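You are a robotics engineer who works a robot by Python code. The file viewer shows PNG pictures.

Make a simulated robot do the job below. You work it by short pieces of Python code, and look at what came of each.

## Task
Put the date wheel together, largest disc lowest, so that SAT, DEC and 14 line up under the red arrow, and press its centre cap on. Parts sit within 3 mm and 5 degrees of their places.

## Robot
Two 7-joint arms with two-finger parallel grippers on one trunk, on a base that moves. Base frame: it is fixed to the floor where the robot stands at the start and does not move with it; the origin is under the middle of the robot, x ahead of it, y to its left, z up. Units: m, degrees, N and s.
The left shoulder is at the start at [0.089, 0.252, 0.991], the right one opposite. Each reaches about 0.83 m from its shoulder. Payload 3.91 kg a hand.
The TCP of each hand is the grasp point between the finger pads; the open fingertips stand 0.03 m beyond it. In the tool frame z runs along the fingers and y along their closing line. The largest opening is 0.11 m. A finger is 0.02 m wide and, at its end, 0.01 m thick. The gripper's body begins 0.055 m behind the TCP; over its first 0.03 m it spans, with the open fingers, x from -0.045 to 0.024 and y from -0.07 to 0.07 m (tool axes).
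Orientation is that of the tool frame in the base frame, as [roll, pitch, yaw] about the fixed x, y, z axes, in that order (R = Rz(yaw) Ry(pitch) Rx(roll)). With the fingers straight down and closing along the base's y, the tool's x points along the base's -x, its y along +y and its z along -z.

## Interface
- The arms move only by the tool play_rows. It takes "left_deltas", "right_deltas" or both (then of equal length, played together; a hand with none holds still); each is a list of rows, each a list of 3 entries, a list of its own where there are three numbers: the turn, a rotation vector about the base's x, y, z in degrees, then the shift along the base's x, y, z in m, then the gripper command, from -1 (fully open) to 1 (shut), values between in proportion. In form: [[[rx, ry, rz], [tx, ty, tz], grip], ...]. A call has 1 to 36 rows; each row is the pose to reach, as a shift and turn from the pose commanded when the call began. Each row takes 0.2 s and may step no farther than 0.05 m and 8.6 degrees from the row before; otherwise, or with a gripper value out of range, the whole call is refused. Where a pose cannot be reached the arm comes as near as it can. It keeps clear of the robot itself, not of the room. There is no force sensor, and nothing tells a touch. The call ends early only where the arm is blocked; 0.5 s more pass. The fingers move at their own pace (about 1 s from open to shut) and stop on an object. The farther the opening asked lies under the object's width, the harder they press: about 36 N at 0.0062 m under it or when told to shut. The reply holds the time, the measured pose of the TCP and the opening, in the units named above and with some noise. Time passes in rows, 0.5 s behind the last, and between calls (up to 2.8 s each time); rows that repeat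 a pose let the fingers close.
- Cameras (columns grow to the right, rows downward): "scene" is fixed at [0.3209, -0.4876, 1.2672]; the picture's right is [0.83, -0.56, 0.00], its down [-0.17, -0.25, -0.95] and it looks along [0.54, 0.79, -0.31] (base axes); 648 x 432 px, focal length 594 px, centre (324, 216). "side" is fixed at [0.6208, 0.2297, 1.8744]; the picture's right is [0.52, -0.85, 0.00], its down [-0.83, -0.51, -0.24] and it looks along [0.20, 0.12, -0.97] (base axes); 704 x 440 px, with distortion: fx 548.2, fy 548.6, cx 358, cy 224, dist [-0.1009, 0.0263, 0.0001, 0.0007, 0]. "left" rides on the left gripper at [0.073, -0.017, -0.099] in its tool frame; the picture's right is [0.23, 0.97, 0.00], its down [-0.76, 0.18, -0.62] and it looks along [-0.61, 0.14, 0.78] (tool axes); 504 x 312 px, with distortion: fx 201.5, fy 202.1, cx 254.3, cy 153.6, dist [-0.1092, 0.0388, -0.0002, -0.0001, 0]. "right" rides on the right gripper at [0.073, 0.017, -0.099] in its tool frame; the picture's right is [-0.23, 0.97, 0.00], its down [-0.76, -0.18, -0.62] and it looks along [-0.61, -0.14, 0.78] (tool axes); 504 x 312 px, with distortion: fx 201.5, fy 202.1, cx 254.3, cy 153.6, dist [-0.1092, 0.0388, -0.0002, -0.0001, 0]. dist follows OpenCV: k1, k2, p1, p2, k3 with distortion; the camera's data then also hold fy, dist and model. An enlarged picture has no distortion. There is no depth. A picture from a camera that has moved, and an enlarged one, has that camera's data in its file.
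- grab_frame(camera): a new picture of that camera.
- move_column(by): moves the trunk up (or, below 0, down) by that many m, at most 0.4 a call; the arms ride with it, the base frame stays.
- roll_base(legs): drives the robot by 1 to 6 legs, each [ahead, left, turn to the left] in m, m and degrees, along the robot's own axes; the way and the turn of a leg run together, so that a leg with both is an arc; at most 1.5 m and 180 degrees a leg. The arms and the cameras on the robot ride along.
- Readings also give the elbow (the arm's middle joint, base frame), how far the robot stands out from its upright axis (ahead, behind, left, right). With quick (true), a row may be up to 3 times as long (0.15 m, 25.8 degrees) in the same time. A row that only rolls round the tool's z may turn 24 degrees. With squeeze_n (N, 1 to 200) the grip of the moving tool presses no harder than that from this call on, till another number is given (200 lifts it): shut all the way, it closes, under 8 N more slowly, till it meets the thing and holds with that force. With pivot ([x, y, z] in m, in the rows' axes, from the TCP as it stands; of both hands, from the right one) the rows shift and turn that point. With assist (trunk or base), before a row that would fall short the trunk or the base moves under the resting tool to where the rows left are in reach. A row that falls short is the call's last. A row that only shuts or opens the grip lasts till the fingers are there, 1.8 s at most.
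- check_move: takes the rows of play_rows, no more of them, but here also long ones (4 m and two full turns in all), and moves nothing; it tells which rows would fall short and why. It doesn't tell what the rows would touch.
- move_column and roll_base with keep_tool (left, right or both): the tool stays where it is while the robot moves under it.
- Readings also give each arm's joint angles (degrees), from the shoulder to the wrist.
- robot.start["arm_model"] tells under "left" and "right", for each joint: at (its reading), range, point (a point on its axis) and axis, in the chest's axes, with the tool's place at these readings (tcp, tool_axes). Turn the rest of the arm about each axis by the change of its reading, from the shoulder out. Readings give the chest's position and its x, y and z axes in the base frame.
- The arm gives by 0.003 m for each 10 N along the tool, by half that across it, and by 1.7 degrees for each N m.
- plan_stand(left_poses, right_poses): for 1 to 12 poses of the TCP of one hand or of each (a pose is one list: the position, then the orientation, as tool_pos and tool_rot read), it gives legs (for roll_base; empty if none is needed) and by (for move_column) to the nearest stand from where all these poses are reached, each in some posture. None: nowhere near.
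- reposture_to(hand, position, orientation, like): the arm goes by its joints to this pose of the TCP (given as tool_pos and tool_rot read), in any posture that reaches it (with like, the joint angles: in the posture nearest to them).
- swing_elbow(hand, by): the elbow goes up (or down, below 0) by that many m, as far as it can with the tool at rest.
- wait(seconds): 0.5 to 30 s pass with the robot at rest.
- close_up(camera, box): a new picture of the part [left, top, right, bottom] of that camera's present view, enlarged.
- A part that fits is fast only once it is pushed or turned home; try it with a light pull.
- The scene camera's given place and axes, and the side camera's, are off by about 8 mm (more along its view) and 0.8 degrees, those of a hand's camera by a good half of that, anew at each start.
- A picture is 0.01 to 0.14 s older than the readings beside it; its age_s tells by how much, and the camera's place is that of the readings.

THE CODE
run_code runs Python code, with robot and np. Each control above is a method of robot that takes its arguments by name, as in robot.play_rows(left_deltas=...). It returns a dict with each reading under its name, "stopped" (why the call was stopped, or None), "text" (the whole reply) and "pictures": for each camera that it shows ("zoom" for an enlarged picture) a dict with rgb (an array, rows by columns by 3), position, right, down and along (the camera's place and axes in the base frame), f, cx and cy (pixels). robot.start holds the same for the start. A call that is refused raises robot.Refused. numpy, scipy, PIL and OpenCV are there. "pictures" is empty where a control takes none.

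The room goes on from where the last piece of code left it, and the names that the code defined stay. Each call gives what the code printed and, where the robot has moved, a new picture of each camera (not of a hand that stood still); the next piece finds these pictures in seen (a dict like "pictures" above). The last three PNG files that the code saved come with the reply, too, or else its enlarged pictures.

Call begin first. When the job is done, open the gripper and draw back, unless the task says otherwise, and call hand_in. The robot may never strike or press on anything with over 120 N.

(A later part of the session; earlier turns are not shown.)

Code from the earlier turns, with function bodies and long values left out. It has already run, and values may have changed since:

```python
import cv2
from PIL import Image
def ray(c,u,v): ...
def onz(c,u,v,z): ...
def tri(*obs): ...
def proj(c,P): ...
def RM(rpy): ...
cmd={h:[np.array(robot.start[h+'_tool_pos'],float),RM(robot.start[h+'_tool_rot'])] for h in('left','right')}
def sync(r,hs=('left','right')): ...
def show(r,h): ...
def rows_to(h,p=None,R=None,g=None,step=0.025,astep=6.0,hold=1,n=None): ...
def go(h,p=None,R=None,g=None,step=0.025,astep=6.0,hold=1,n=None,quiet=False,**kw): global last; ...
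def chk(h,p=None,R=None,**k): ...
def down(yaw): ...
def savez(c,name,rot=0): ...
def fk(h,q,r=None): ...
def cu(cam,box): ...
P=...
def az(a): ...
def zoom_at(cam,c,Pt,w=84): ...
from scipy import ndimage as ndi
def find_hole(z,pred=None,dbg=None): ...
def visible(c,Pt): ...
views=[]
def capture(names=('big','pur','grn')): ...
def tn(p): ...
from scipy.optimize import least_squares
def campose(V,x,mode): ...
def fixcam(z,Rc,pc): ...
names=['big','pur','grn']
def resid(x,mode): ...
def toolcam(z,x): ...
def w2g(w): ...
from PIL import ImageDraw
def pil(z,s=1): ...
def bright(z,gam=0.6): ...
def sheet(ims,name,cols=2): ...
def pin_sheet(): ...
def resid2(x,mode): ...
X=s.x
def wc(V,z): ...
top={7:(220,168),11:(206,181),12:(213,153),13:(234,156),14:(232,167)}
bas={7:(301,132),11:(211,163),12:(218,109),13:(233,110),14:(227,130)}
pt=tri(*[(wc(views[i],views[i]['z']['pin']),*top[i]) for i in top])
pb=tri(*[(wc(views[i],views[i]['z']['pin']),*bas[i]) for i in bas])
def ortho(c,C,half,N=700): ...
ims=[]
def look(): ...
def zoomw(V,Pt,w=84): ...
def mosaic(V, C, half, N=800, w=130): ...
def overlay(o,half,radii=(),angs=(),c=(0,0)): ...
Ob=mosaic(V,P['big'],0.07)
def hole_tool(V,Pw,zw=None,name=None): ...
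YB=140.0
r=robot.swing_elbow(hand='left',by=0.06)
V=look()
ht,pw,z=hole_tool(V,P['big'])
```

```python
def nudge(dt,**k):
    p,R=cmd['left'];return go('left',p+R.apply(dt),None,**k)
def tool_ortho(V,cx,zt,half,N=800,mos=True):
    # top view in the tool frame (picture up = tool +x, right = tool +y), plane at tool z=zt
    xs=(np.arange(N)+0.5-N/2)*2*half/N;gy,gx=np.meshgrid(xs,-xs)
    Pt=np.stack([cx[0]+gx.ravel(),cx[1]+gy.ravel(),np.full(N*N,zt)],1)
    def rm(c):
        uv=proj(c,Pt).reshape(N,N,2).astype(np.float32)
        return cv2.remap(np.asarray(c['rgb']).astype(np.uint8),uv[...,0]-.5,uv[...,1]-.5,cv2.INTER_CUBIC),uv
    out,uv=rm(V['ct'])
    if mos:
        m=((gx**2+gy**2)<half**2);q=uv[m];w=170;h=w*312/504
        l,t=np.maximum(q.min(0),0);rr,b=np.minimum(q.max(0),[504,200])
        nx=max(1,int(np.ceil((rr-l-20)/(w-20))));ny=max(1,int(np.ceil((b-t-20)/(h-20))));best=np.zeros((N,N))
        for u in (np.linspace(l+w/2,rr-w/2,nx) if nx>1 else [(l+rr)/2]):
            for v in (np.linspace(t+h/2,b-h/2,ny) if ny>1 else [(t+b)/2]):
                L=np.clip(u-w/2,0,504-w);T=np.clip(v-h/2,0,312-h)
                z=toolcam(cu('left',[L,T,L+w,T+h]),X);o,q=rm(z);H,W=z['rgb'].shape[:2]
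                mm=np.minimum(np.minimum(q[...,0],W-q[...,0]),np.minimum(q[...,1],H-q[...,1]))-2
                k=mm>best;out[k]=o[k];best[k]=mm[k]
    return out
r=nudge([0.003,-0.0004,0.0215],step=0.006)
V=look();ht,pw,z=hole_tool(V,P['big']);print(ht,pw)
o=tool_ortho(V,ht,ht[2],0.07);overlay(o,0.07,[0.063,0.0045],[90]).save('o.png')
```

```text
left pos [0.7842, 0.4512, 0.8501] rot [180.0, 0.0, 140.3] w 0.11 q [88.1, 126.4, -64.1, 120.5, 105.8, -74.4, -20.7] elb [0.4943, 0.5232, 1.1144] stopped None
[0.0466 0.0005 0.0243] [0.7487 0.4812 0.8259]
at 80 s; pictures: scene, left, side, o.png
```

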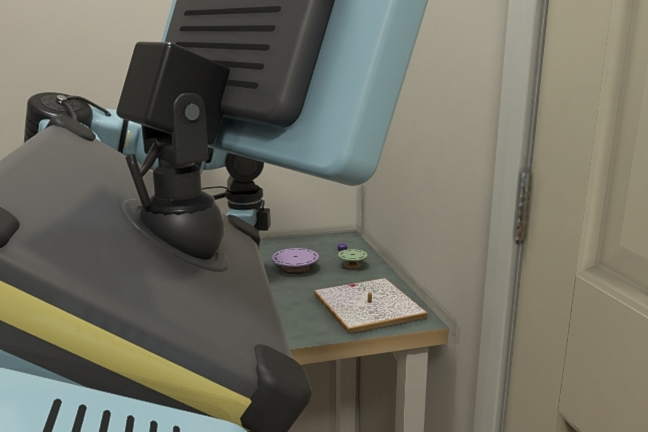

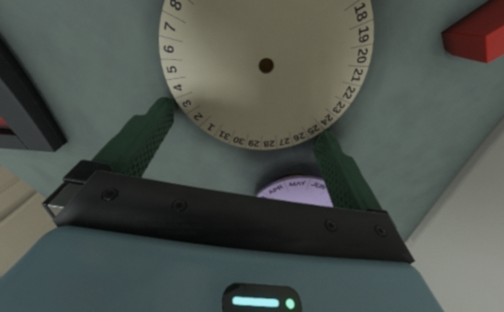

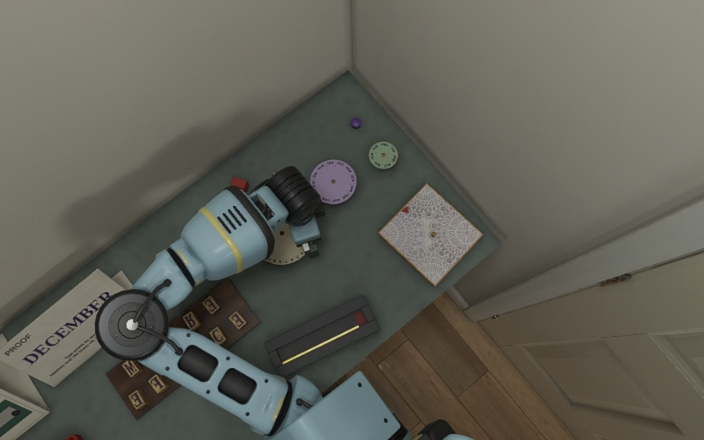

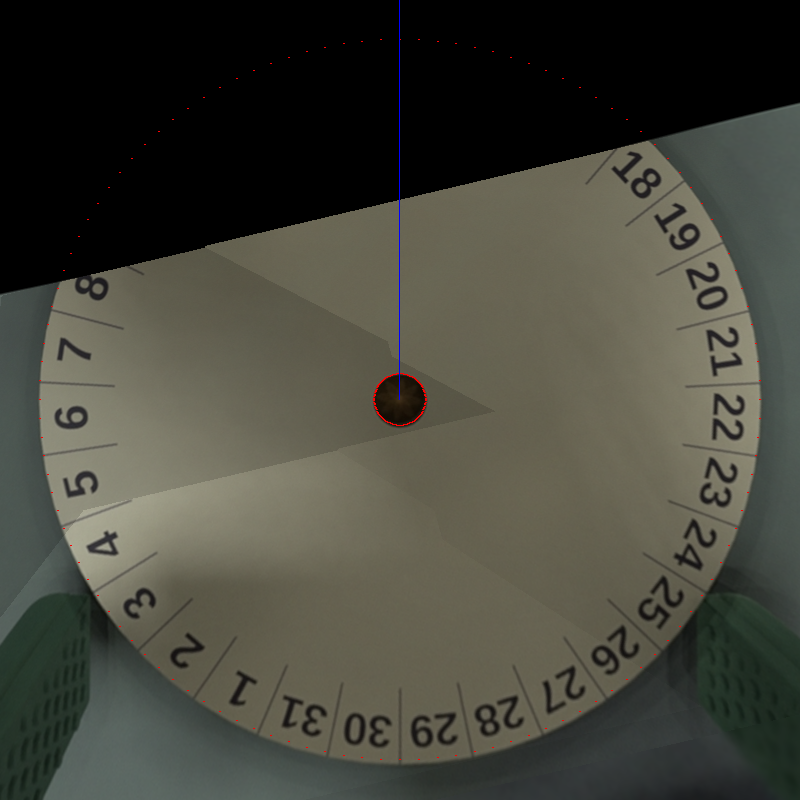

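```python
r=nudge([0.0046,0.0005,0.0008],step=0.002)
V=look();ht,pw,z=hole_tool(V,P['big']);print(ht,pw)
r=go('left',g=w2g(0.1045),hold=3,squeeze_n=15)
for i in range(3):
    V=look();ht,pw,z=hole_tool(V,P['big']);print(V['w'],ht,pw)
o=tool_ortho(V,ht,ht[2],0.07);overlay(o,0.07,[0.063,0.0045],[90,270]).save('o.png')
```

```text
left pos [0.7805, 0.4548, 0.8478] rot [180.0, 0.0, 140.3] w 0.11 q [88.4, 127.0, -64.7, 120.6, 105.8, -74.1, -21.3] elb [0.4887, 0.5232, 1.1154] stopped None
[0.0428 0.0001 0.0219] [0.7477 0.4822 0.8259]
left pos [0.7805, 0.4548, 0.8478] rot [180.0, 0.0, 140.3] w 0.105 q [88.4, 127.0, -64.7, 120.6, 105.9, -74.1, -21.3] elb [0.4887, 0.5232, 1.1154] stopped None
0.105 [0.0438 0.0001 0.0219] [0.7468 0.4828 0.8259]
0.105 [0.0438 0.0001 0.0219] [0.7468 0.4828 0.8259]
0.105 [0.0438 0.0001 0.0219] [0.7468 0.4828 0.8259]
at 84 s; pictures: scene, left, side, o.png
```

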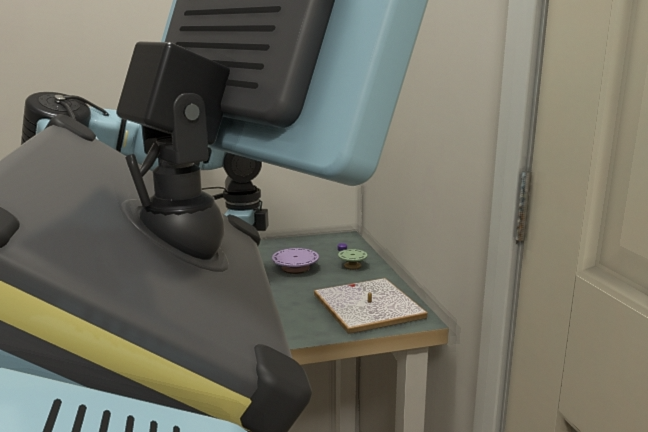

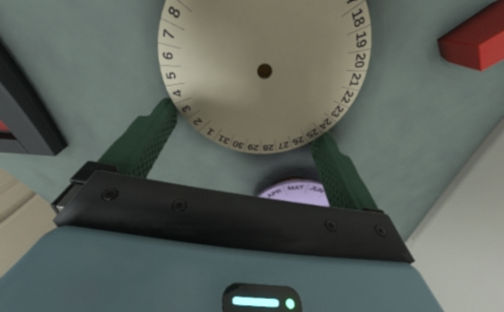

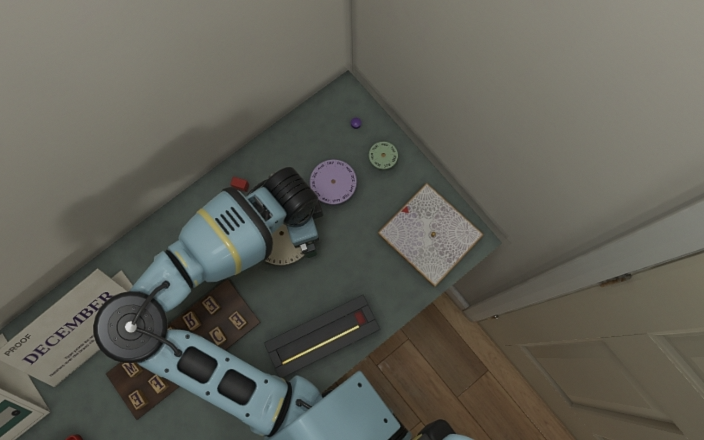

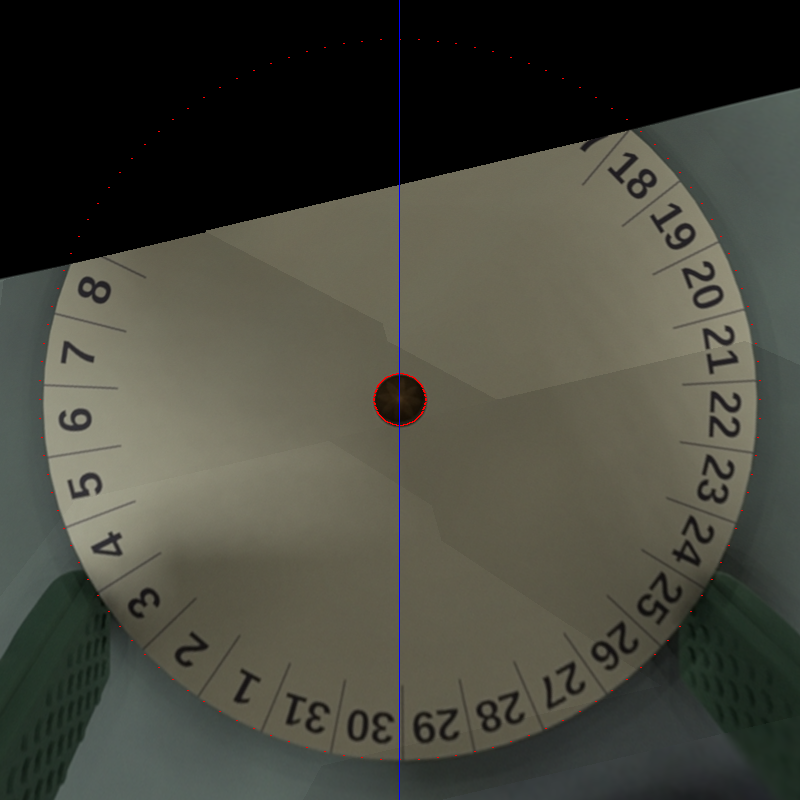

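```python
r=go('left',g=w2g(0.101),hold=3,squeeze_n=15)
for i in range(3):
    V=look();ht,pw,z=hole_tool(V,P['big']);print(V['w'],ht,pw)
    robot.wait(seconds=1.5)
```

```text
left pos [0.7805, 0.4548, 0.8478] rot [180.0, 0.0, 140.3] w 0.1008 q [88.4, 127.0, -64.7, 120.6, 105.8, -74.1, -21.3] elb [0.4887, 0.5232, 1.1154] stopped None
0.1008 [ 0.0461 -0.0004  0.0219] [0.7448 0.4839 0.8259]
0.1008 [ 0.0461 -0.0004  0.0219] [0.7448 0.4839 0.8259]
0.1008 [ 0.0461 -0.0004  0.0219] [0.7448 0.4839 0.8259]
at 91 s; pictures: scene, left, side, 207_zoom.png, 211_zoom.png, 215_zoom.png
```

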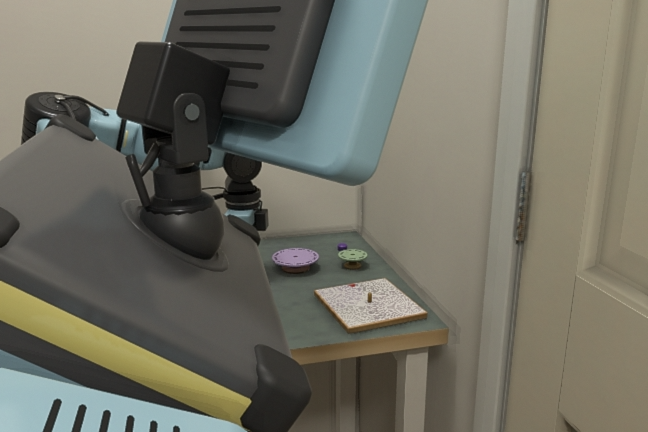

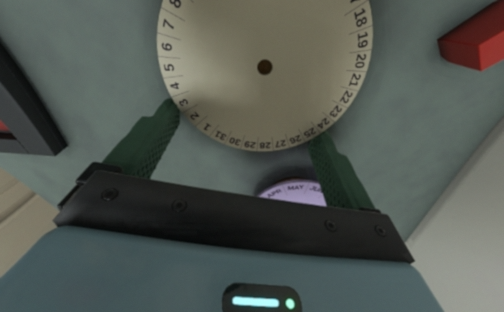

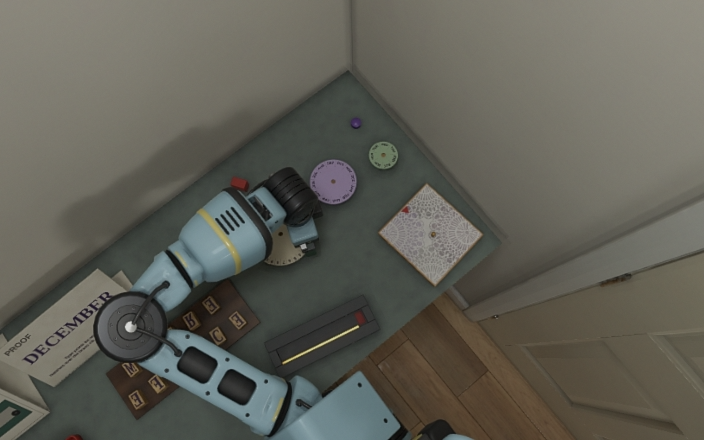

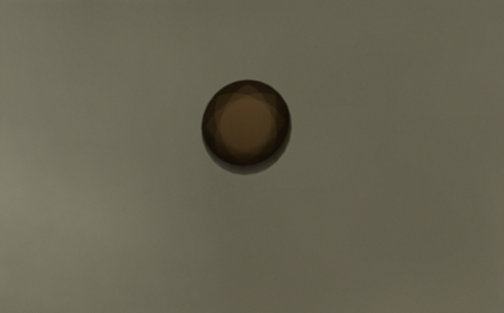

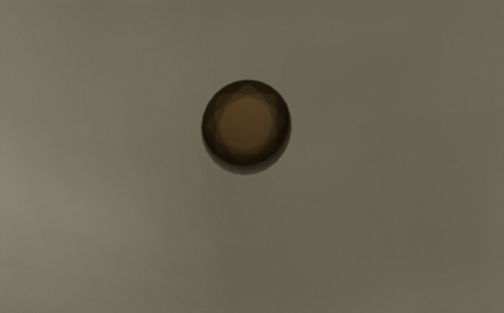

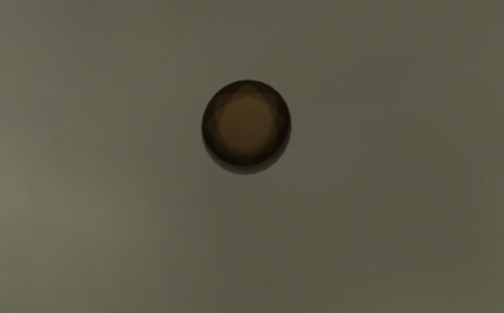

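```python
r=go('left',g=-1,hold=2,quiet=True)
r=nudge([0.0062,-0.0004,0],step=0.002)
V=look();ht,pw,z=hole_tool(V,P['big']);print(V['w'],ht,pw)
r=go('left',g=w2g(0.106),hold=3,squeeze_n=25)
for i in range(2):
    V=look();ht,pw,z=hole_tool(V,P['big']);print(V['w'],ht,pw)
    robot.wait(seconds=1.5)
ims=[]
for s in(-1,1):
    z=zoom_at('left',V['ct'],[0.008,s*0.052,0.024])['pictures']['zoom'];ims.append(pil(bright(z,0.5)))
sheet(ims,'f.png')
```

```text
left pos [0.7753, 0.459, 0.8483] rot [180.0, 0.0, 140.3] w 0.1098 q [88.8, 128.1, -65.6, 120.9, 106.0, -73.7, -22.3] elb [0.4833, 0.5207, 1.1153] stopped None
0.1098 [0.0396 0.0005 0.0225] [0.7452 0.4846 0.8259]
left pos [0.7754, 0.459, 0.8484] rot [180.0, 0.0, 140.3] w 0.1058 q [88.8, 128.1, -65.6, 120.9, 106.0, -73.7, -22.3] elb [0.4833, 0.5207, 1.1153] stopped None
0.1058 [ 0.0421 -0.0004  0.0225] [0.7428 0.4856 0.8259]
0.1058 [ 0.0421 -0.0004  0.0225] [0.7427 0.4856 0.8259]
at 99 s; pictures: scene, left, side, f.png
```

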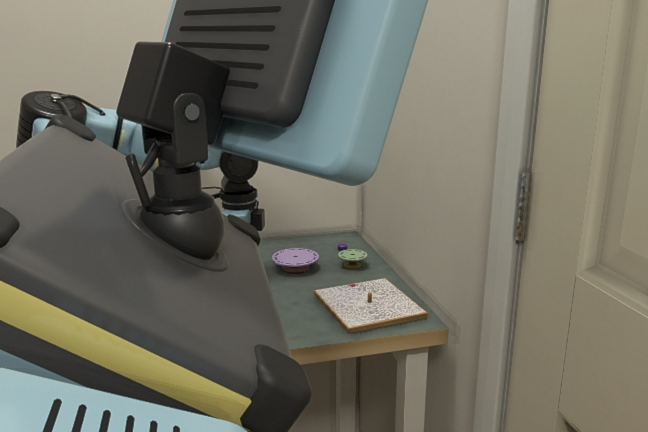

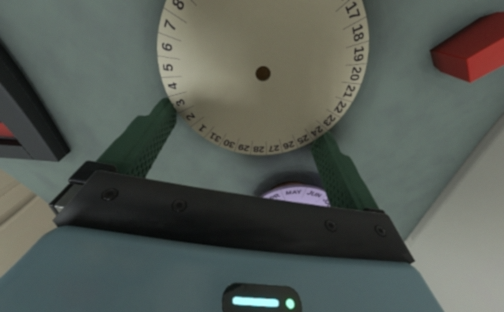

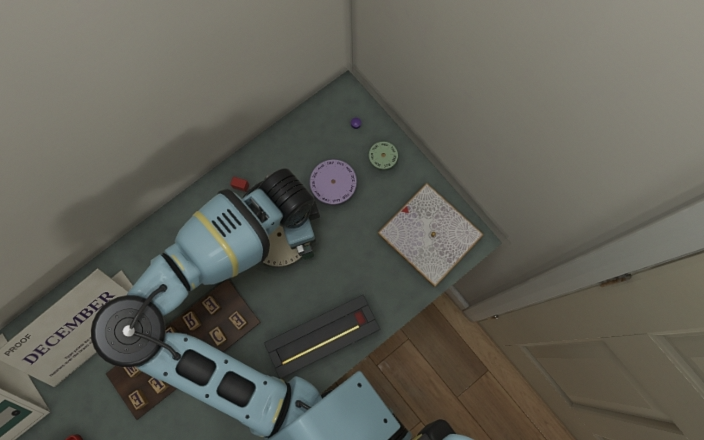

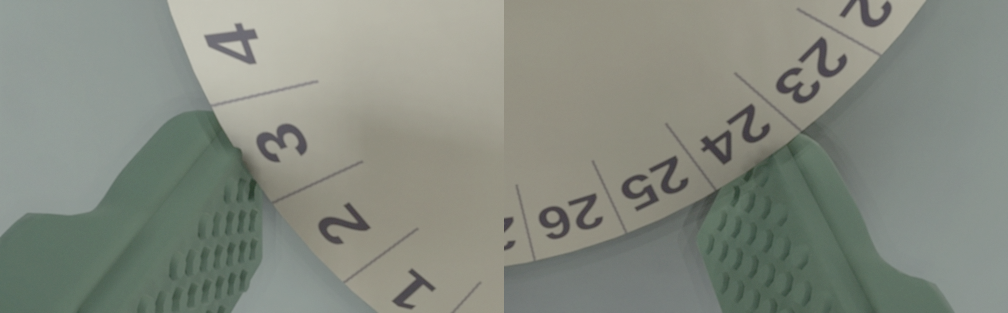

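```python
def polar(o,half,cpx,r0,r1,nr=40,na=1440):
    N=o.shape[0];s=N/2/half;a=np.arange(na)*2*np.pi/na;rr=np.linspace(r0,r1,nr)[:,None]
    u=(cpx[0]+rr*s*np.cos(a)).astype(np.float32);v=(cpx[1]-rr*s*np.sin(a)).astype(np.float32)
    g=cv2.remap(o[...,1].astype(np.float32),u,v,cv2.INTER_LINEAR)
    ok=cv2.erode((g>8).astype(np.uint8),np.ones((5,25),np.uint8))>0
    L=np.log(g+5);L=L-ndi.gaussian_filter1d(L,16,axis=1,mode='wrap')
    return L*ok
def match(T,Q):
    c=np.fft.irfft((np.fft.rfft(Q,axis=1)*np.conj(np.fft.rfft(T,axis=1))).sum(0));k=int(np.argmax(c));na=T.shape[1]
    return k*360/na, c[k]/np.sqrt((T*T).sum()*(Q*Q).sum())
TPL={'big':(polar(Ob,0.07,(396.5,409),0.050,0.061),140.1,0.050,0.061)}
def angle_tool(V,ht,name,save=None):
    T,a0,r0,r1=TPL[name];half=r1+0.009
    o=tool_ortho(V,ht,ht[2],half);Q=polar(o,half,(399.5,399.5),r0,r1)
    d,sc=match(T,Q);a=(a0+d-90+180)%360-180   # key mark, ccw from tool +x seen from above
    if save: overlay(o,half,[0.0045],[a+90]).save(save)
    return a,sc
def yaw_of(R): 
    x=R.apply([1,0,0]);return np.degrees(np.arctan2(x[1],x[0]))
print(angle_tool(V,ht,'big','o.png'),yaw_of(V['tr']))
P['big']=pw.copy()
r=go('left',g=-1,hold=2,quiet=True)
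r=nudge([-0.004,0,0],quiet=True);r=nudge([0,0,-0.04])
```

```text
(-6.149999999999977, np.float32(0.68045723)) 140.30000000000004
left pos [0.7784, 0.4559, 0.8871] rot [179.9, 0.0, 140.3] w 0.1099 q [88.3, 129.1, -58.7, 119.5, 110.0, -79.4, -22.7] elb [0.4837, 0.5191, 1.126] stopped None
at 101 s; pictures: scene, left, side, o.png
```

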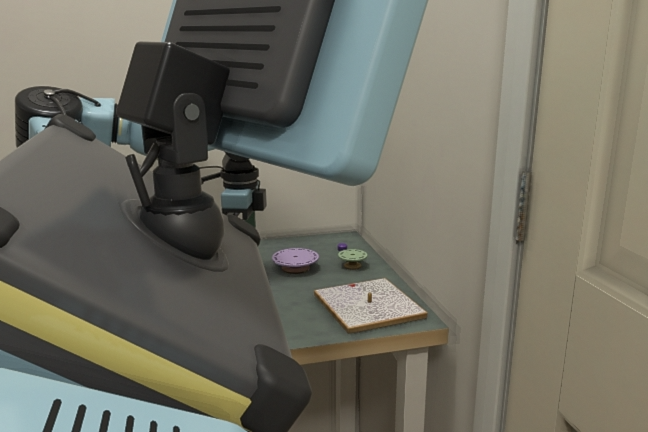

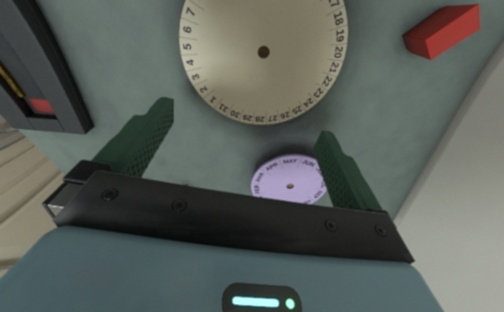

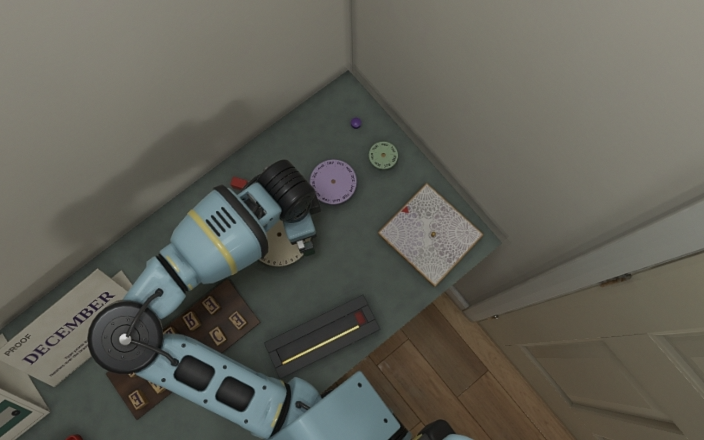

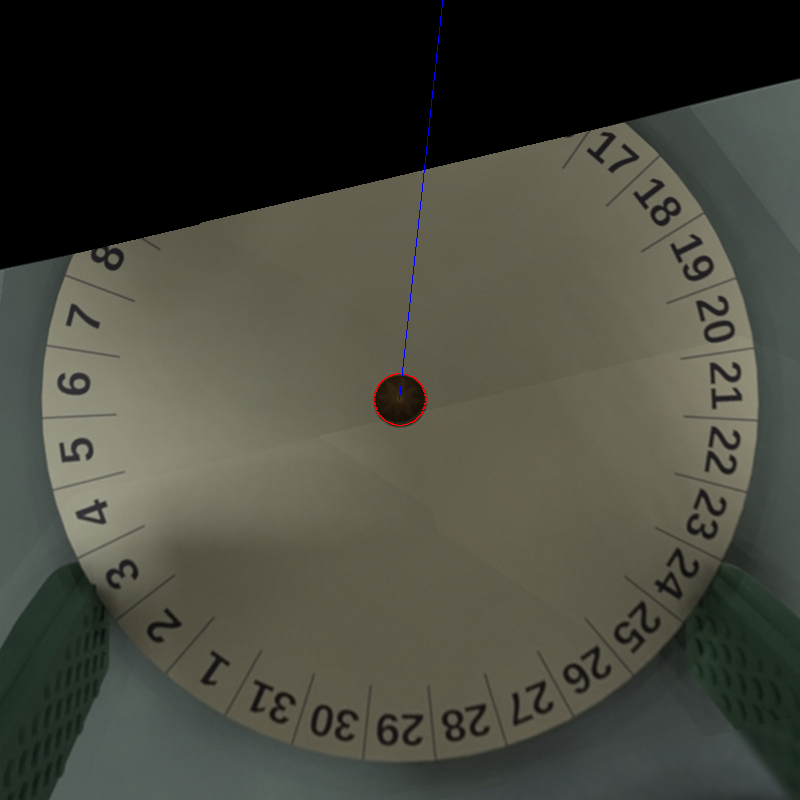

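```python
def seat_try(yaw,wclose=0.106,sq=25,depth=0.0375):
    r=go('left',P['big']-0.048*az(yaw)+[0,0,0.060],down(yaw),quiet=True,astep=8)
    if r['stopped']: return
    V=look();ht,pw,z=hole_tool(V,P['big']);print('above',ht,pw,r['left_elbow'])
    r=nudge([ht[0]-0.047,ht[1],ht[2]-0.023],step=0.008,quiet=True)
    V=look();ht,pw,z=hole_tool(V,pw);print('down',ht,pw,angle_tool(V,ht,'big'))
    r=nudge([ht[0]-depth,ht[1],0],step=0.001,quiet=True)
    V=look();ht,pw,z=hole_tool(V,pw);print('seated',ht,pw,angle_tool(V,ht,'big'))
    r=go('left',g=w2g(wclose),hold=3,squeeze_n=sq,quiet=True)
    V=look();ht,pw,z=hole_tool(V,pw);print('closed',V['w'],ht,pw,angle_tool(V,ht,'big','o.png'),yaw_of(V['tr']))
    P['big']=pw.copy();return V,ht
r=go('left',P['big']+[0,0,0.075],down(230),astep=8)
print(chk('left',P['big']-0.048*az(313.6)+[0,0,0.06],down(313.6)))
V,ht=seat_try(313.6)
```

```text
left pos [0.7426, 0.4847, 0.8999] rot [179.7, 0.0, -130.0] w 0.1099 q [86.4, 138.5, -62.0, 119.8, 114.8, -75.8, 57.5] elb [0.4401, 0.4968, 1.1532] stopped None
every row is in reach
above [ 0.0474 -0.0012  0.0604] [0.7421 0.486  0.8259] [0.4148, 0.489, 1.1563]
down [0.0476 0.0002 0.0229] [0.7425 0.4849 0.8259] (-179.14999999999998, np.float32(0.6789983))
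seated [ 0.0395 -0.0005  0.0229] [0.7458 0.4845 0.8259] (-177.14999999999998, np.float32(0.7020356))
closed 0.1059 [0.0424 0.0005 0.0229] [0.747  0.4816 0.8259] (-173.64999999999998, np.float32(0.6949617)) -46.7
at 114 s; pictures: scene, left, side, o.png
```

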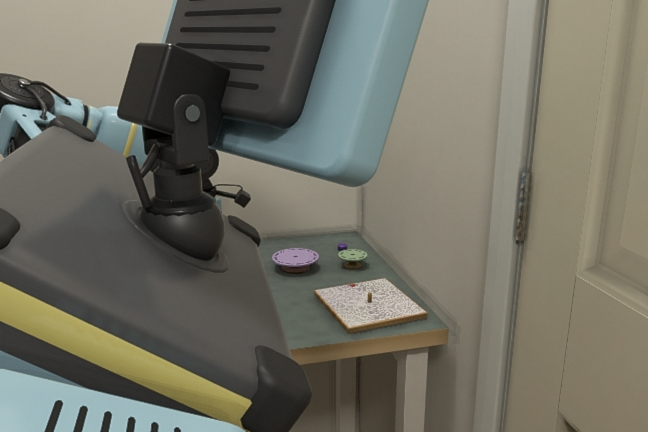

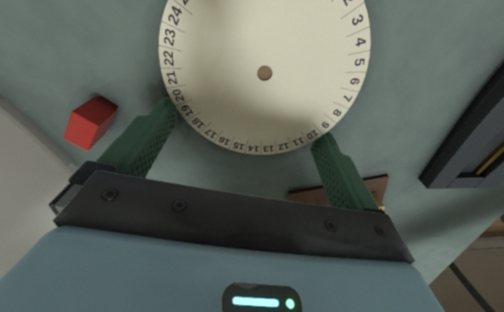

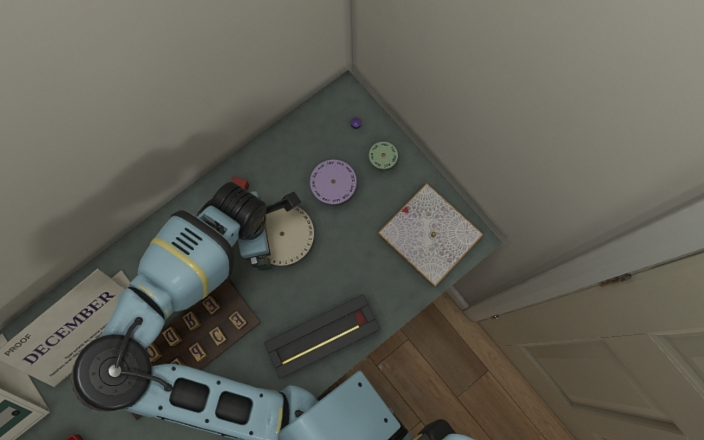

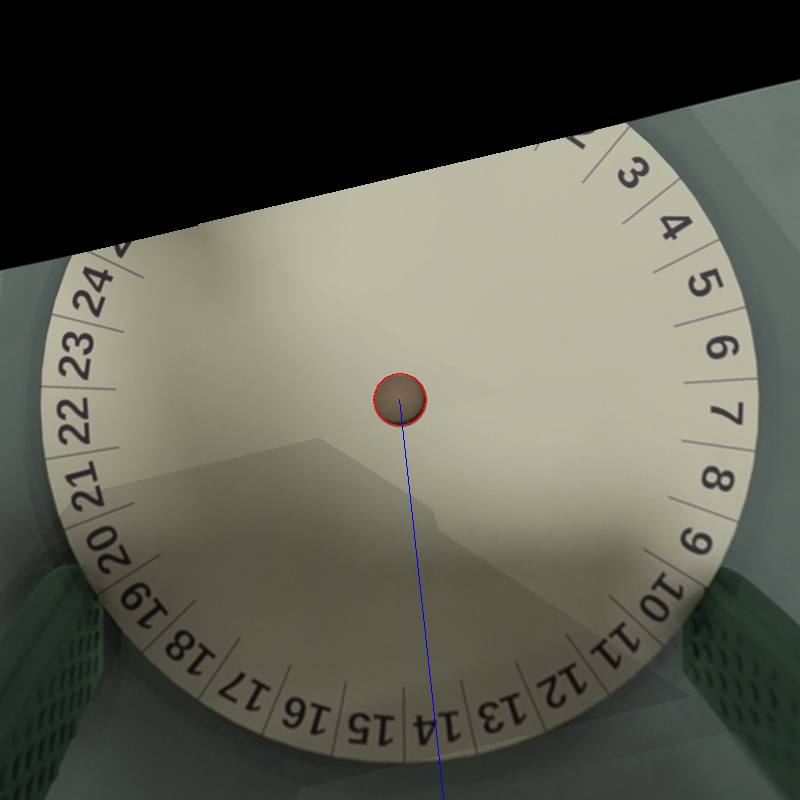

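```python
r=go('left',g=-1,hold=2,quiet=True)
r=nudge([-0.005,0,0],quiet=True);r=nudge([0,0,-0.035],quiet=True)
V,ht=seat_try(304.9,wclose=0.104,depth=0.0372)
for i in range(3):
    robot.wait(seconds=1.5);V=look();ht,pw,z=hole_tool(V,P['big']);print(V['w'],ht,pw)
```

```text
above [ 0.0465 -0.0003  0.0604] [0.747  0.4811 0.8259] [0.4217, 0.4893, 1.1517]
down [0.0482 0.0004 0.0236] [0.7464 0.4815 0.8259] (-165.14999999999998, np.float32(0.6634353))
seated [ 0.0372 -0.0004  0.0229] [0.7459 0.4818 0.8259] (-165.39999999999998, np.float32(0.67312276))
closed 0.1055 [0.0399 0.     0.023 ] [0.7471 0.4794 0.8259] (-164.89999999999998, np.float32(0.6803674)) -55.0
0.1055 [ 0.0399 -0.      0.023 ] [0.7472 0.4794 0.8259]
0.1055 [ 0.0399 -0.      0.023 ] [0.7472 0.4794 0.8259]
0.1055 [ 0.0399 -0.      0.023 ] [0.7472 0.4794 0.8259]
at 131 s; pictures: scene, left, side, o.png
```

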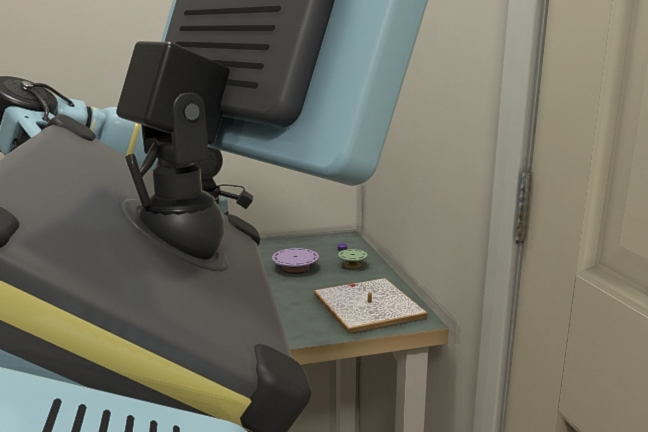

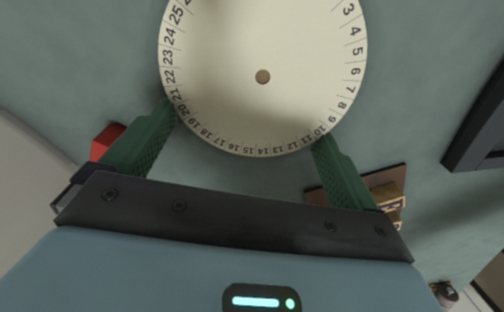

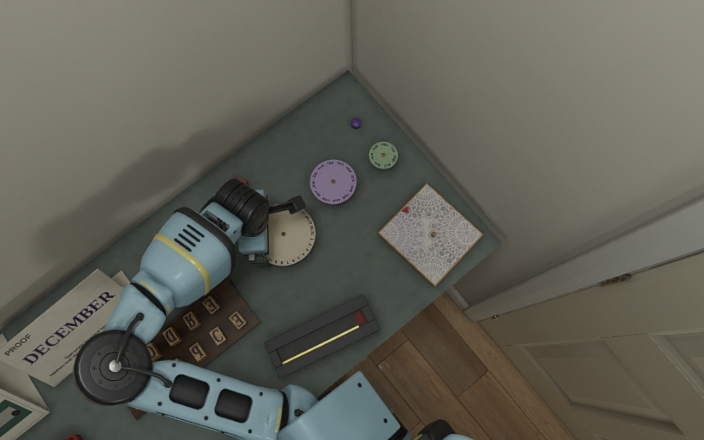

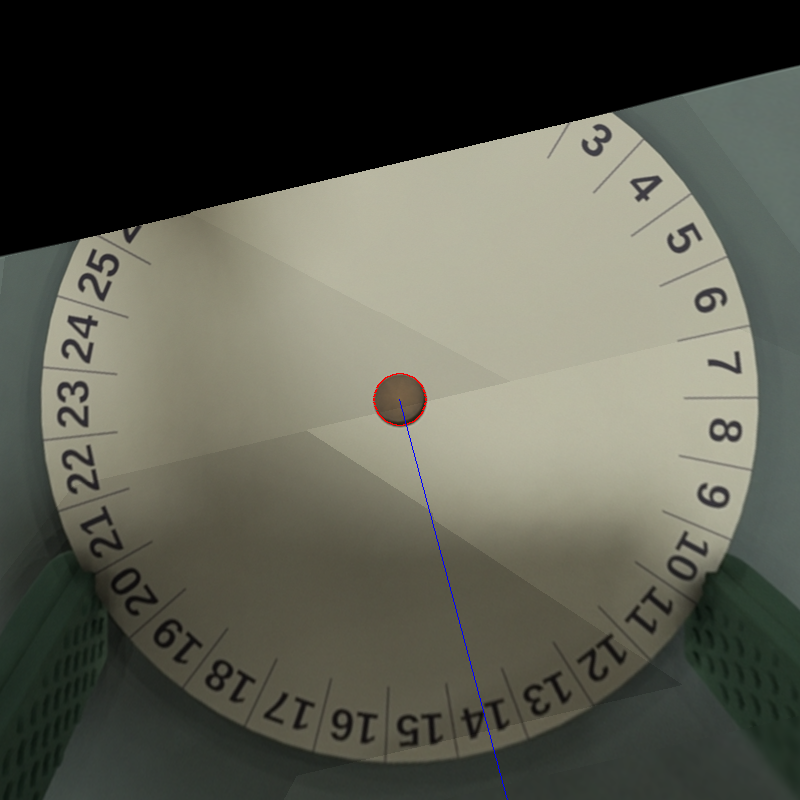

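```python
r=go('left',g=w2g(0.1005),hold=3,squeeze_n=40)
for i in range(3):
    V=look();ht,pw,z=hole_tool(V,P['big']);print(V['w'],ht,pw);robot.wait(seconds=1.5)
```

```text
left pos [0.7243, 0.5121, 0.8487] rot [179.9, -0.1, -55.0] w 0.1001 q [88.6, 138.2, -73.7, 119.4, 109.9, -68.5, 128.4] elb [0.4333, 0.5007, 1.1413] stopped None
0.1001 [ 0.0454 -0.0001  0.0229] [0.7504 0.4749 0.8259]
0.1001 [ 0.0454 -0.0001  0.023 ] [0.7504 0.4749 0.8259]
0.1001 [ 0.0454 -0.0001  0.023 ] [0.7504 0.4749 0.8259]
at 138 s; pictures: scene, left, side, 321_zoom.png, 325_zoom.png, 329_zoom.png
```

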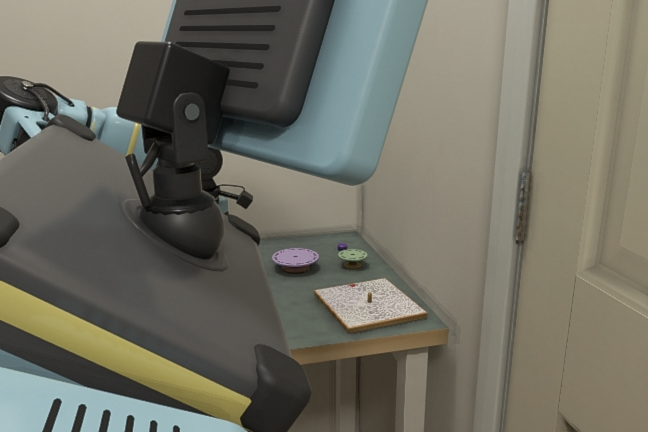

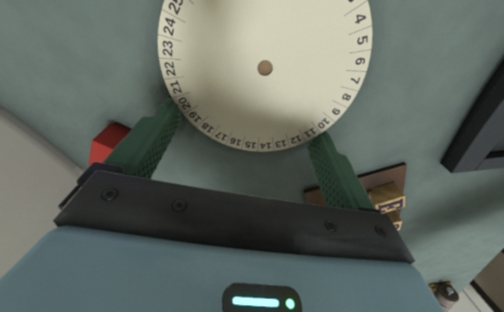

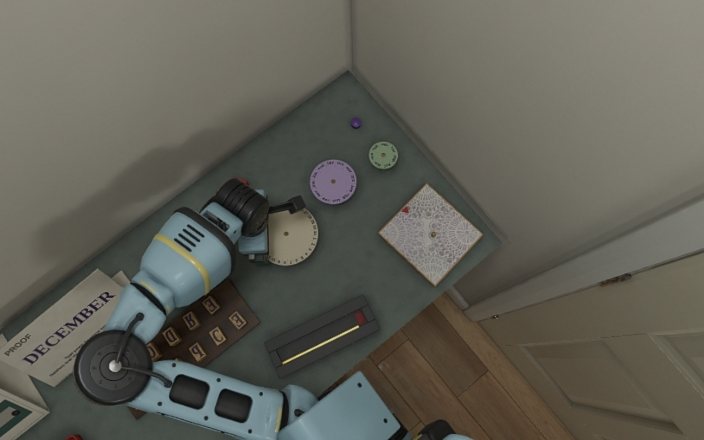

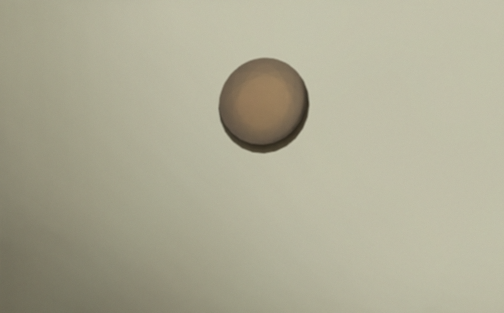

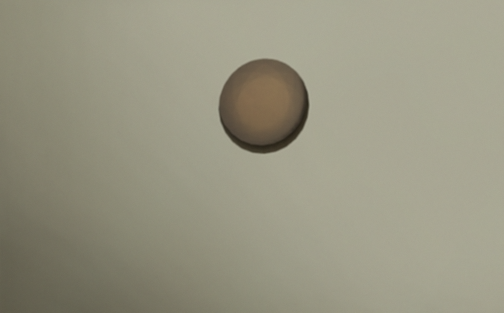

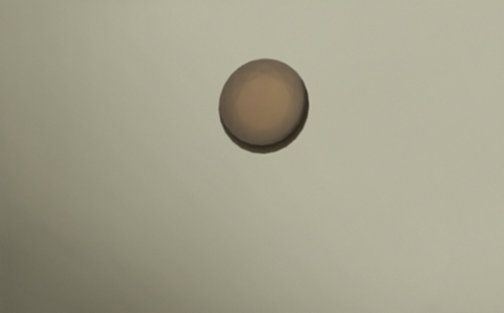

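```python
print(angle_tool(V,ht,'big'))
P['big']=pw.copy()
r=go('left',g=-1,hold=2,quiet=True)
r=nudge([-0.004,0,0],quiet=True);r=nudge([0,0,-0.04],quiet=True)
data=[(0.5,.105,.0434,.0001),(-6.15,.1058,.0419,-.0004),(2.85,.1099,.0394,-.0005),(6.35,.1059,.0423,.0005),(15.1,.1055,.0398,0),(15,.1001,.0453,-.0001)]
def gaps(p,N):
    a,psi0,hw,y0=p;out=[]
    for psi,w,x,y in data:
        for s in(-1,1):
            # ccw angle from tool +x seen from above: left (-y) is +90
            dx=hw-x;dl=-(s*w/2-(y-y0));ang=np.degrees(np.arctan2(dl,dx))-(psi-psi0)
            dlt=(ang%(360/N))-180/N
            out.append((np.hypot(dx,dl)*np.cos(np.radians(dlt))-a)*1000)
    return np.array(out+[(hw-0.01)*300,y0*1000])
for N in(10,12,14,16,18,20,24):
    best=min((least_squares(gaps,[0.061,p0,0.01,0],args=(N,),x_scale=[1e-3,1,1e-3,1e-3]) for p0 in np.arange(-15,15,3.)),key=lambda s:s.cost)
    print(N,best.x,'R',best.x[0]/np.cos(np.pi/N),np.round(best.fun,2))
```

```text
(-164.39999999999998, np.float32(0.6843641))
10 [ 0.0611 11.1176  0.0095  0.0003] R 0.06424858278019878 [ 0.7  -0.29 -1.24 -0.33  0.76 -0.33  1.37  0.25 -1.43 -0.08 -0.03  0.64
 -0.15  0.28]
12 [ 0.0612  0.1565  0.0094 -0.    ] R 0.06340854324438848 [-0.06 -0.09  0.08  0.19 -0.22 -0.06  0.52  0.23 -0.33 -0.38 -0.02  0.13
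 -0.19 -0.03]
14 [ 0.0597 14.3516  0.0129 -0.0001] R 0.06118775564132772 [ 0.65  0.1   0.31  0.36 -0.32  0.46  0.24  0.22 -0.42 -0.55 -0.48 -0.57
  0.88 -0.05]
16 [ 0.0626 13.3291  0.0077 -0.    ] R 0.06379189630549757 [ 0.21 -0.18 -0.01  0.71  0.01  0.66  0.77 -0.25 -0.95 -0.83 -0.04 -0.12
 -0.7  -0.03]
18 [ 0.0616  2.5194  0.0095 -0.    ] R 0.06256297342355205 [ 0.7  -0.    0.07  0.69 -0.17  0.66  0.53  0.08 -0.85 -0.84 -0.26 -0.6
 -0.15 -0.  ]
20 [ 0.0609 -5.9978  0.011  -0.    ] R 0.061634144618976705 [ 0.91  0.28 -0.03  0.62 -0.06  0.63  0.35  0.15 -0.75 -1.01 -0.42 -0.67
  0.29 -0.04]
24 [ 0.0621  4.3032  0.0088 -0.0001] R 0.06264655337508614 [ 0.92  0.13 -0.23  0.56 -0.01  0.92  0.5  -0.01 -0.93 -1.12 -0.26 -0.45
 -0.36 -0.08]
at 141 s; pictures: scene, left, side, 333_zoom.png, 334_zoom.png, 335_zoom.png
```

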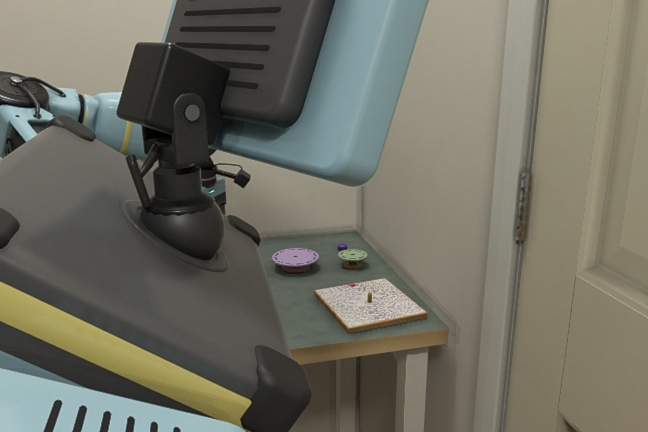

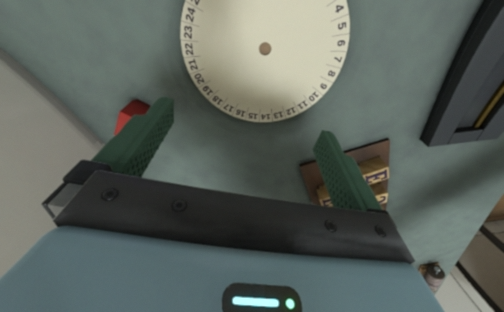

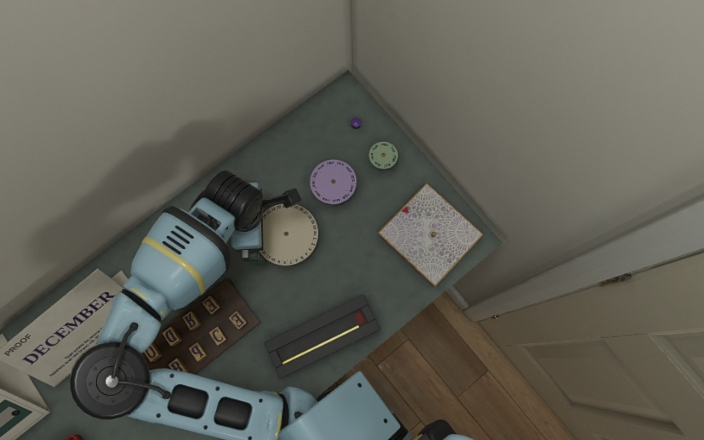

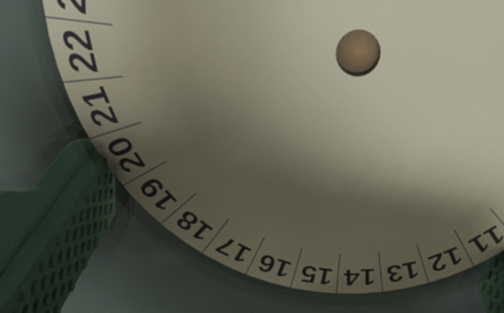

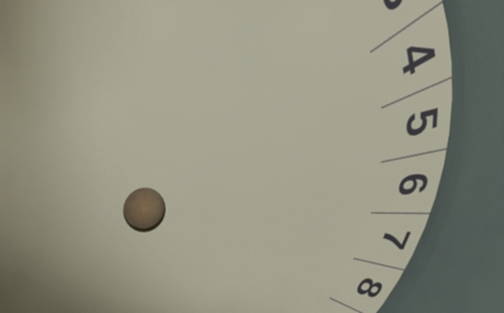

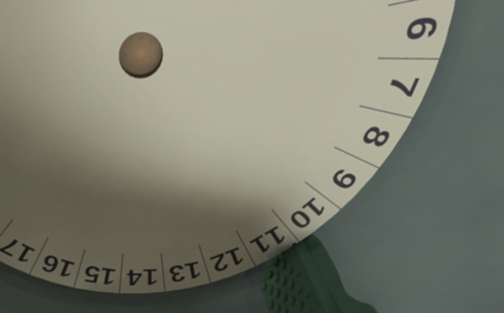

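```python
ZT=0.0232
def hole_at(V,zt,guess):
    z0=zoom_at('left',V['ct'],guess)['pictures']['zoom'];z=toolcam(z0,X);z['_P']=np.array(guess)
    h=find_hole(z,proj(z,guess)[0])
    return None if h is None else onz(z,h[0],h[1],zt)
r=go('left',P['big']+[0,0,0.075],down(225),astep=8,quiet=True)
yaw=140.9
r=go('left',P['big']-0.048*az(yaw)+[0,0,0.060],down(yaw),quiet=True,astep=8)
V=look();ht,pw,z=hole_tool(V,P['big']);print('above',ht,pw,r['left_elbow'])
r=nudge([ht[0]-0.046,ht[1],ht[2]-0.023],step=0.008,quiet=True)
V=look();ht,pw,z=hole_tool(V,pw);a,sc=angle_tool(V,ht,'big','o.png');print('down',ht,pw,a,sc,yaw_of(V['tr']),hole_at(V,ZT,ht))
```

```text
above [0.0475 0.0006 0.0602] [0.751  0.4739 0.8259] [0.4948, 0.5357, 1.0701]
down [ 0.0461 -0.0004  0.0222] [0.7505 0.4752 0.8259] -0.6499999999999773 0.49006328 141.1 [ 0.0459 -0.0004  0.0232]
at 148 s; pictures: scene, left, side, o.png
```

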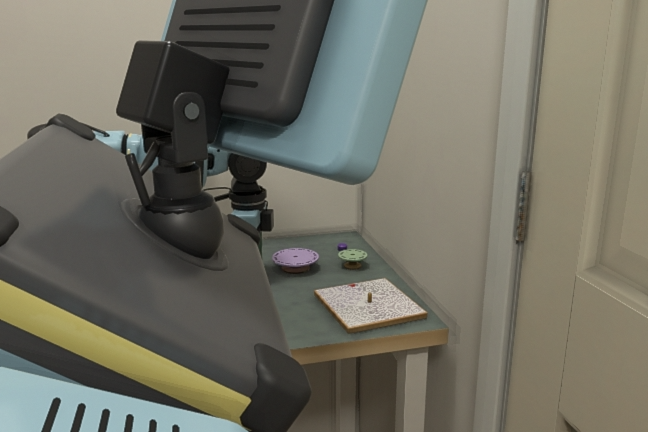

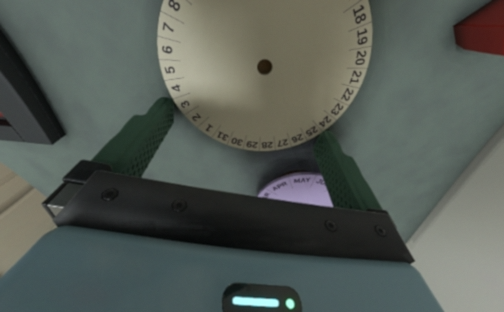

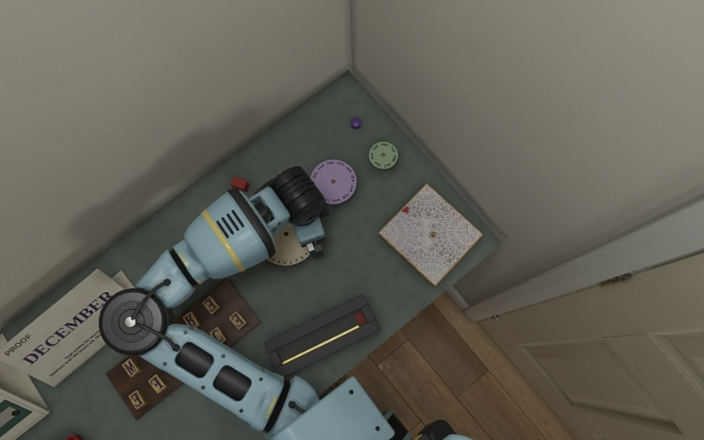

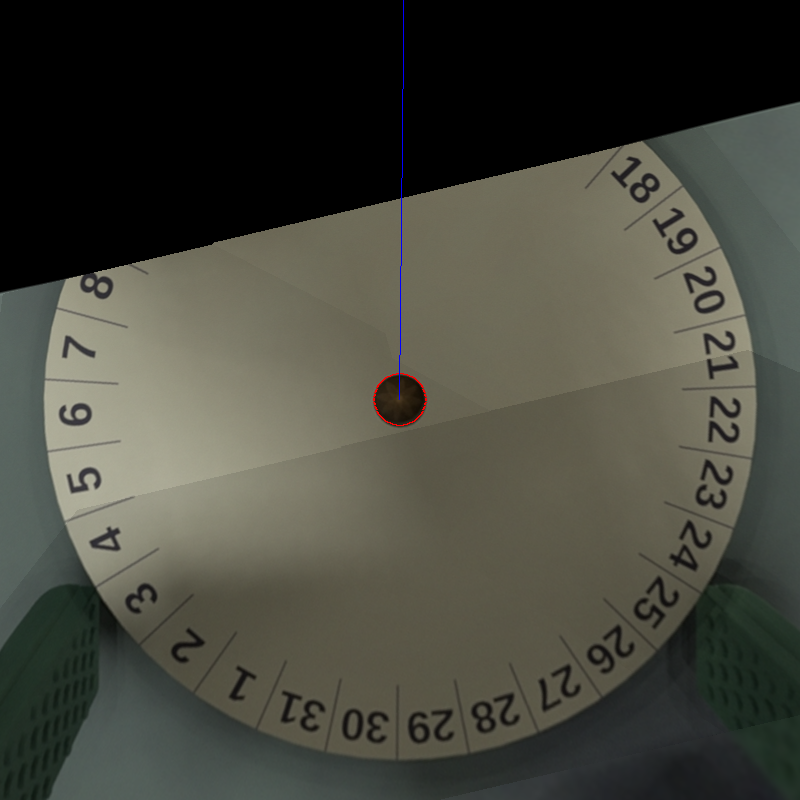

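```python
ZT=0.0236
def match(T,Q):
    c=np.fft.irfft((np.fft.rfft(Q,axis=1)*np.conj(np.fft.rfft(T,axis=1))).sum(0));k=int(np.argmax(c));na=T.shape[1]
    a,b,d=c[k-1],c[k],c[(k+1)%na];kk=k+0.5*(a-d)/(a-2*b+d)
    return kk*360/na, c[k]/np.sqrt((T*T).sum()*(Q*Q).sum())
def state(guess,name='big',zt=None):
    V=look();h=hole_at(V,ZT if zt is None else zt,guess);a,sc=angle_tool(V,h,name,'o.png')
    print('w',V['w'],'hole mm',np.round(h*1000,2),'ang %.2f sc %.2f'%(a,sc),'tcp',V['tp'],'yaw %.1f'%yaw_of(V['tr']));return V,h,a
h=hole_at(V,ZT,ht)
for tx in(0.0440,0.0430,0.0424):
    nudge([h[0]-tx,h[1],0],quiet=True,n=3);V,h,a=state(h)
```

```text
w 0.11 hole mm [44.27  0.27 23.6 ] ang -0.65 sc 0.73 tcp [0.7864 0.4467 0.8488] yaw 141.1
w 0.11 hole mm [43.24  0.36 23.6 ] ang -0.64 sc 0.75 tcp [0.7847 0.4466 0.8492] yaw 141.1
w 0.11 hole mm [42.17 -0.58 23.6 ] ang -0.64 sc 0.74 tcp [0.7846 0.449  0.8486] yaw 141.1
at 152 s; pictures: scene, side, o.png
```

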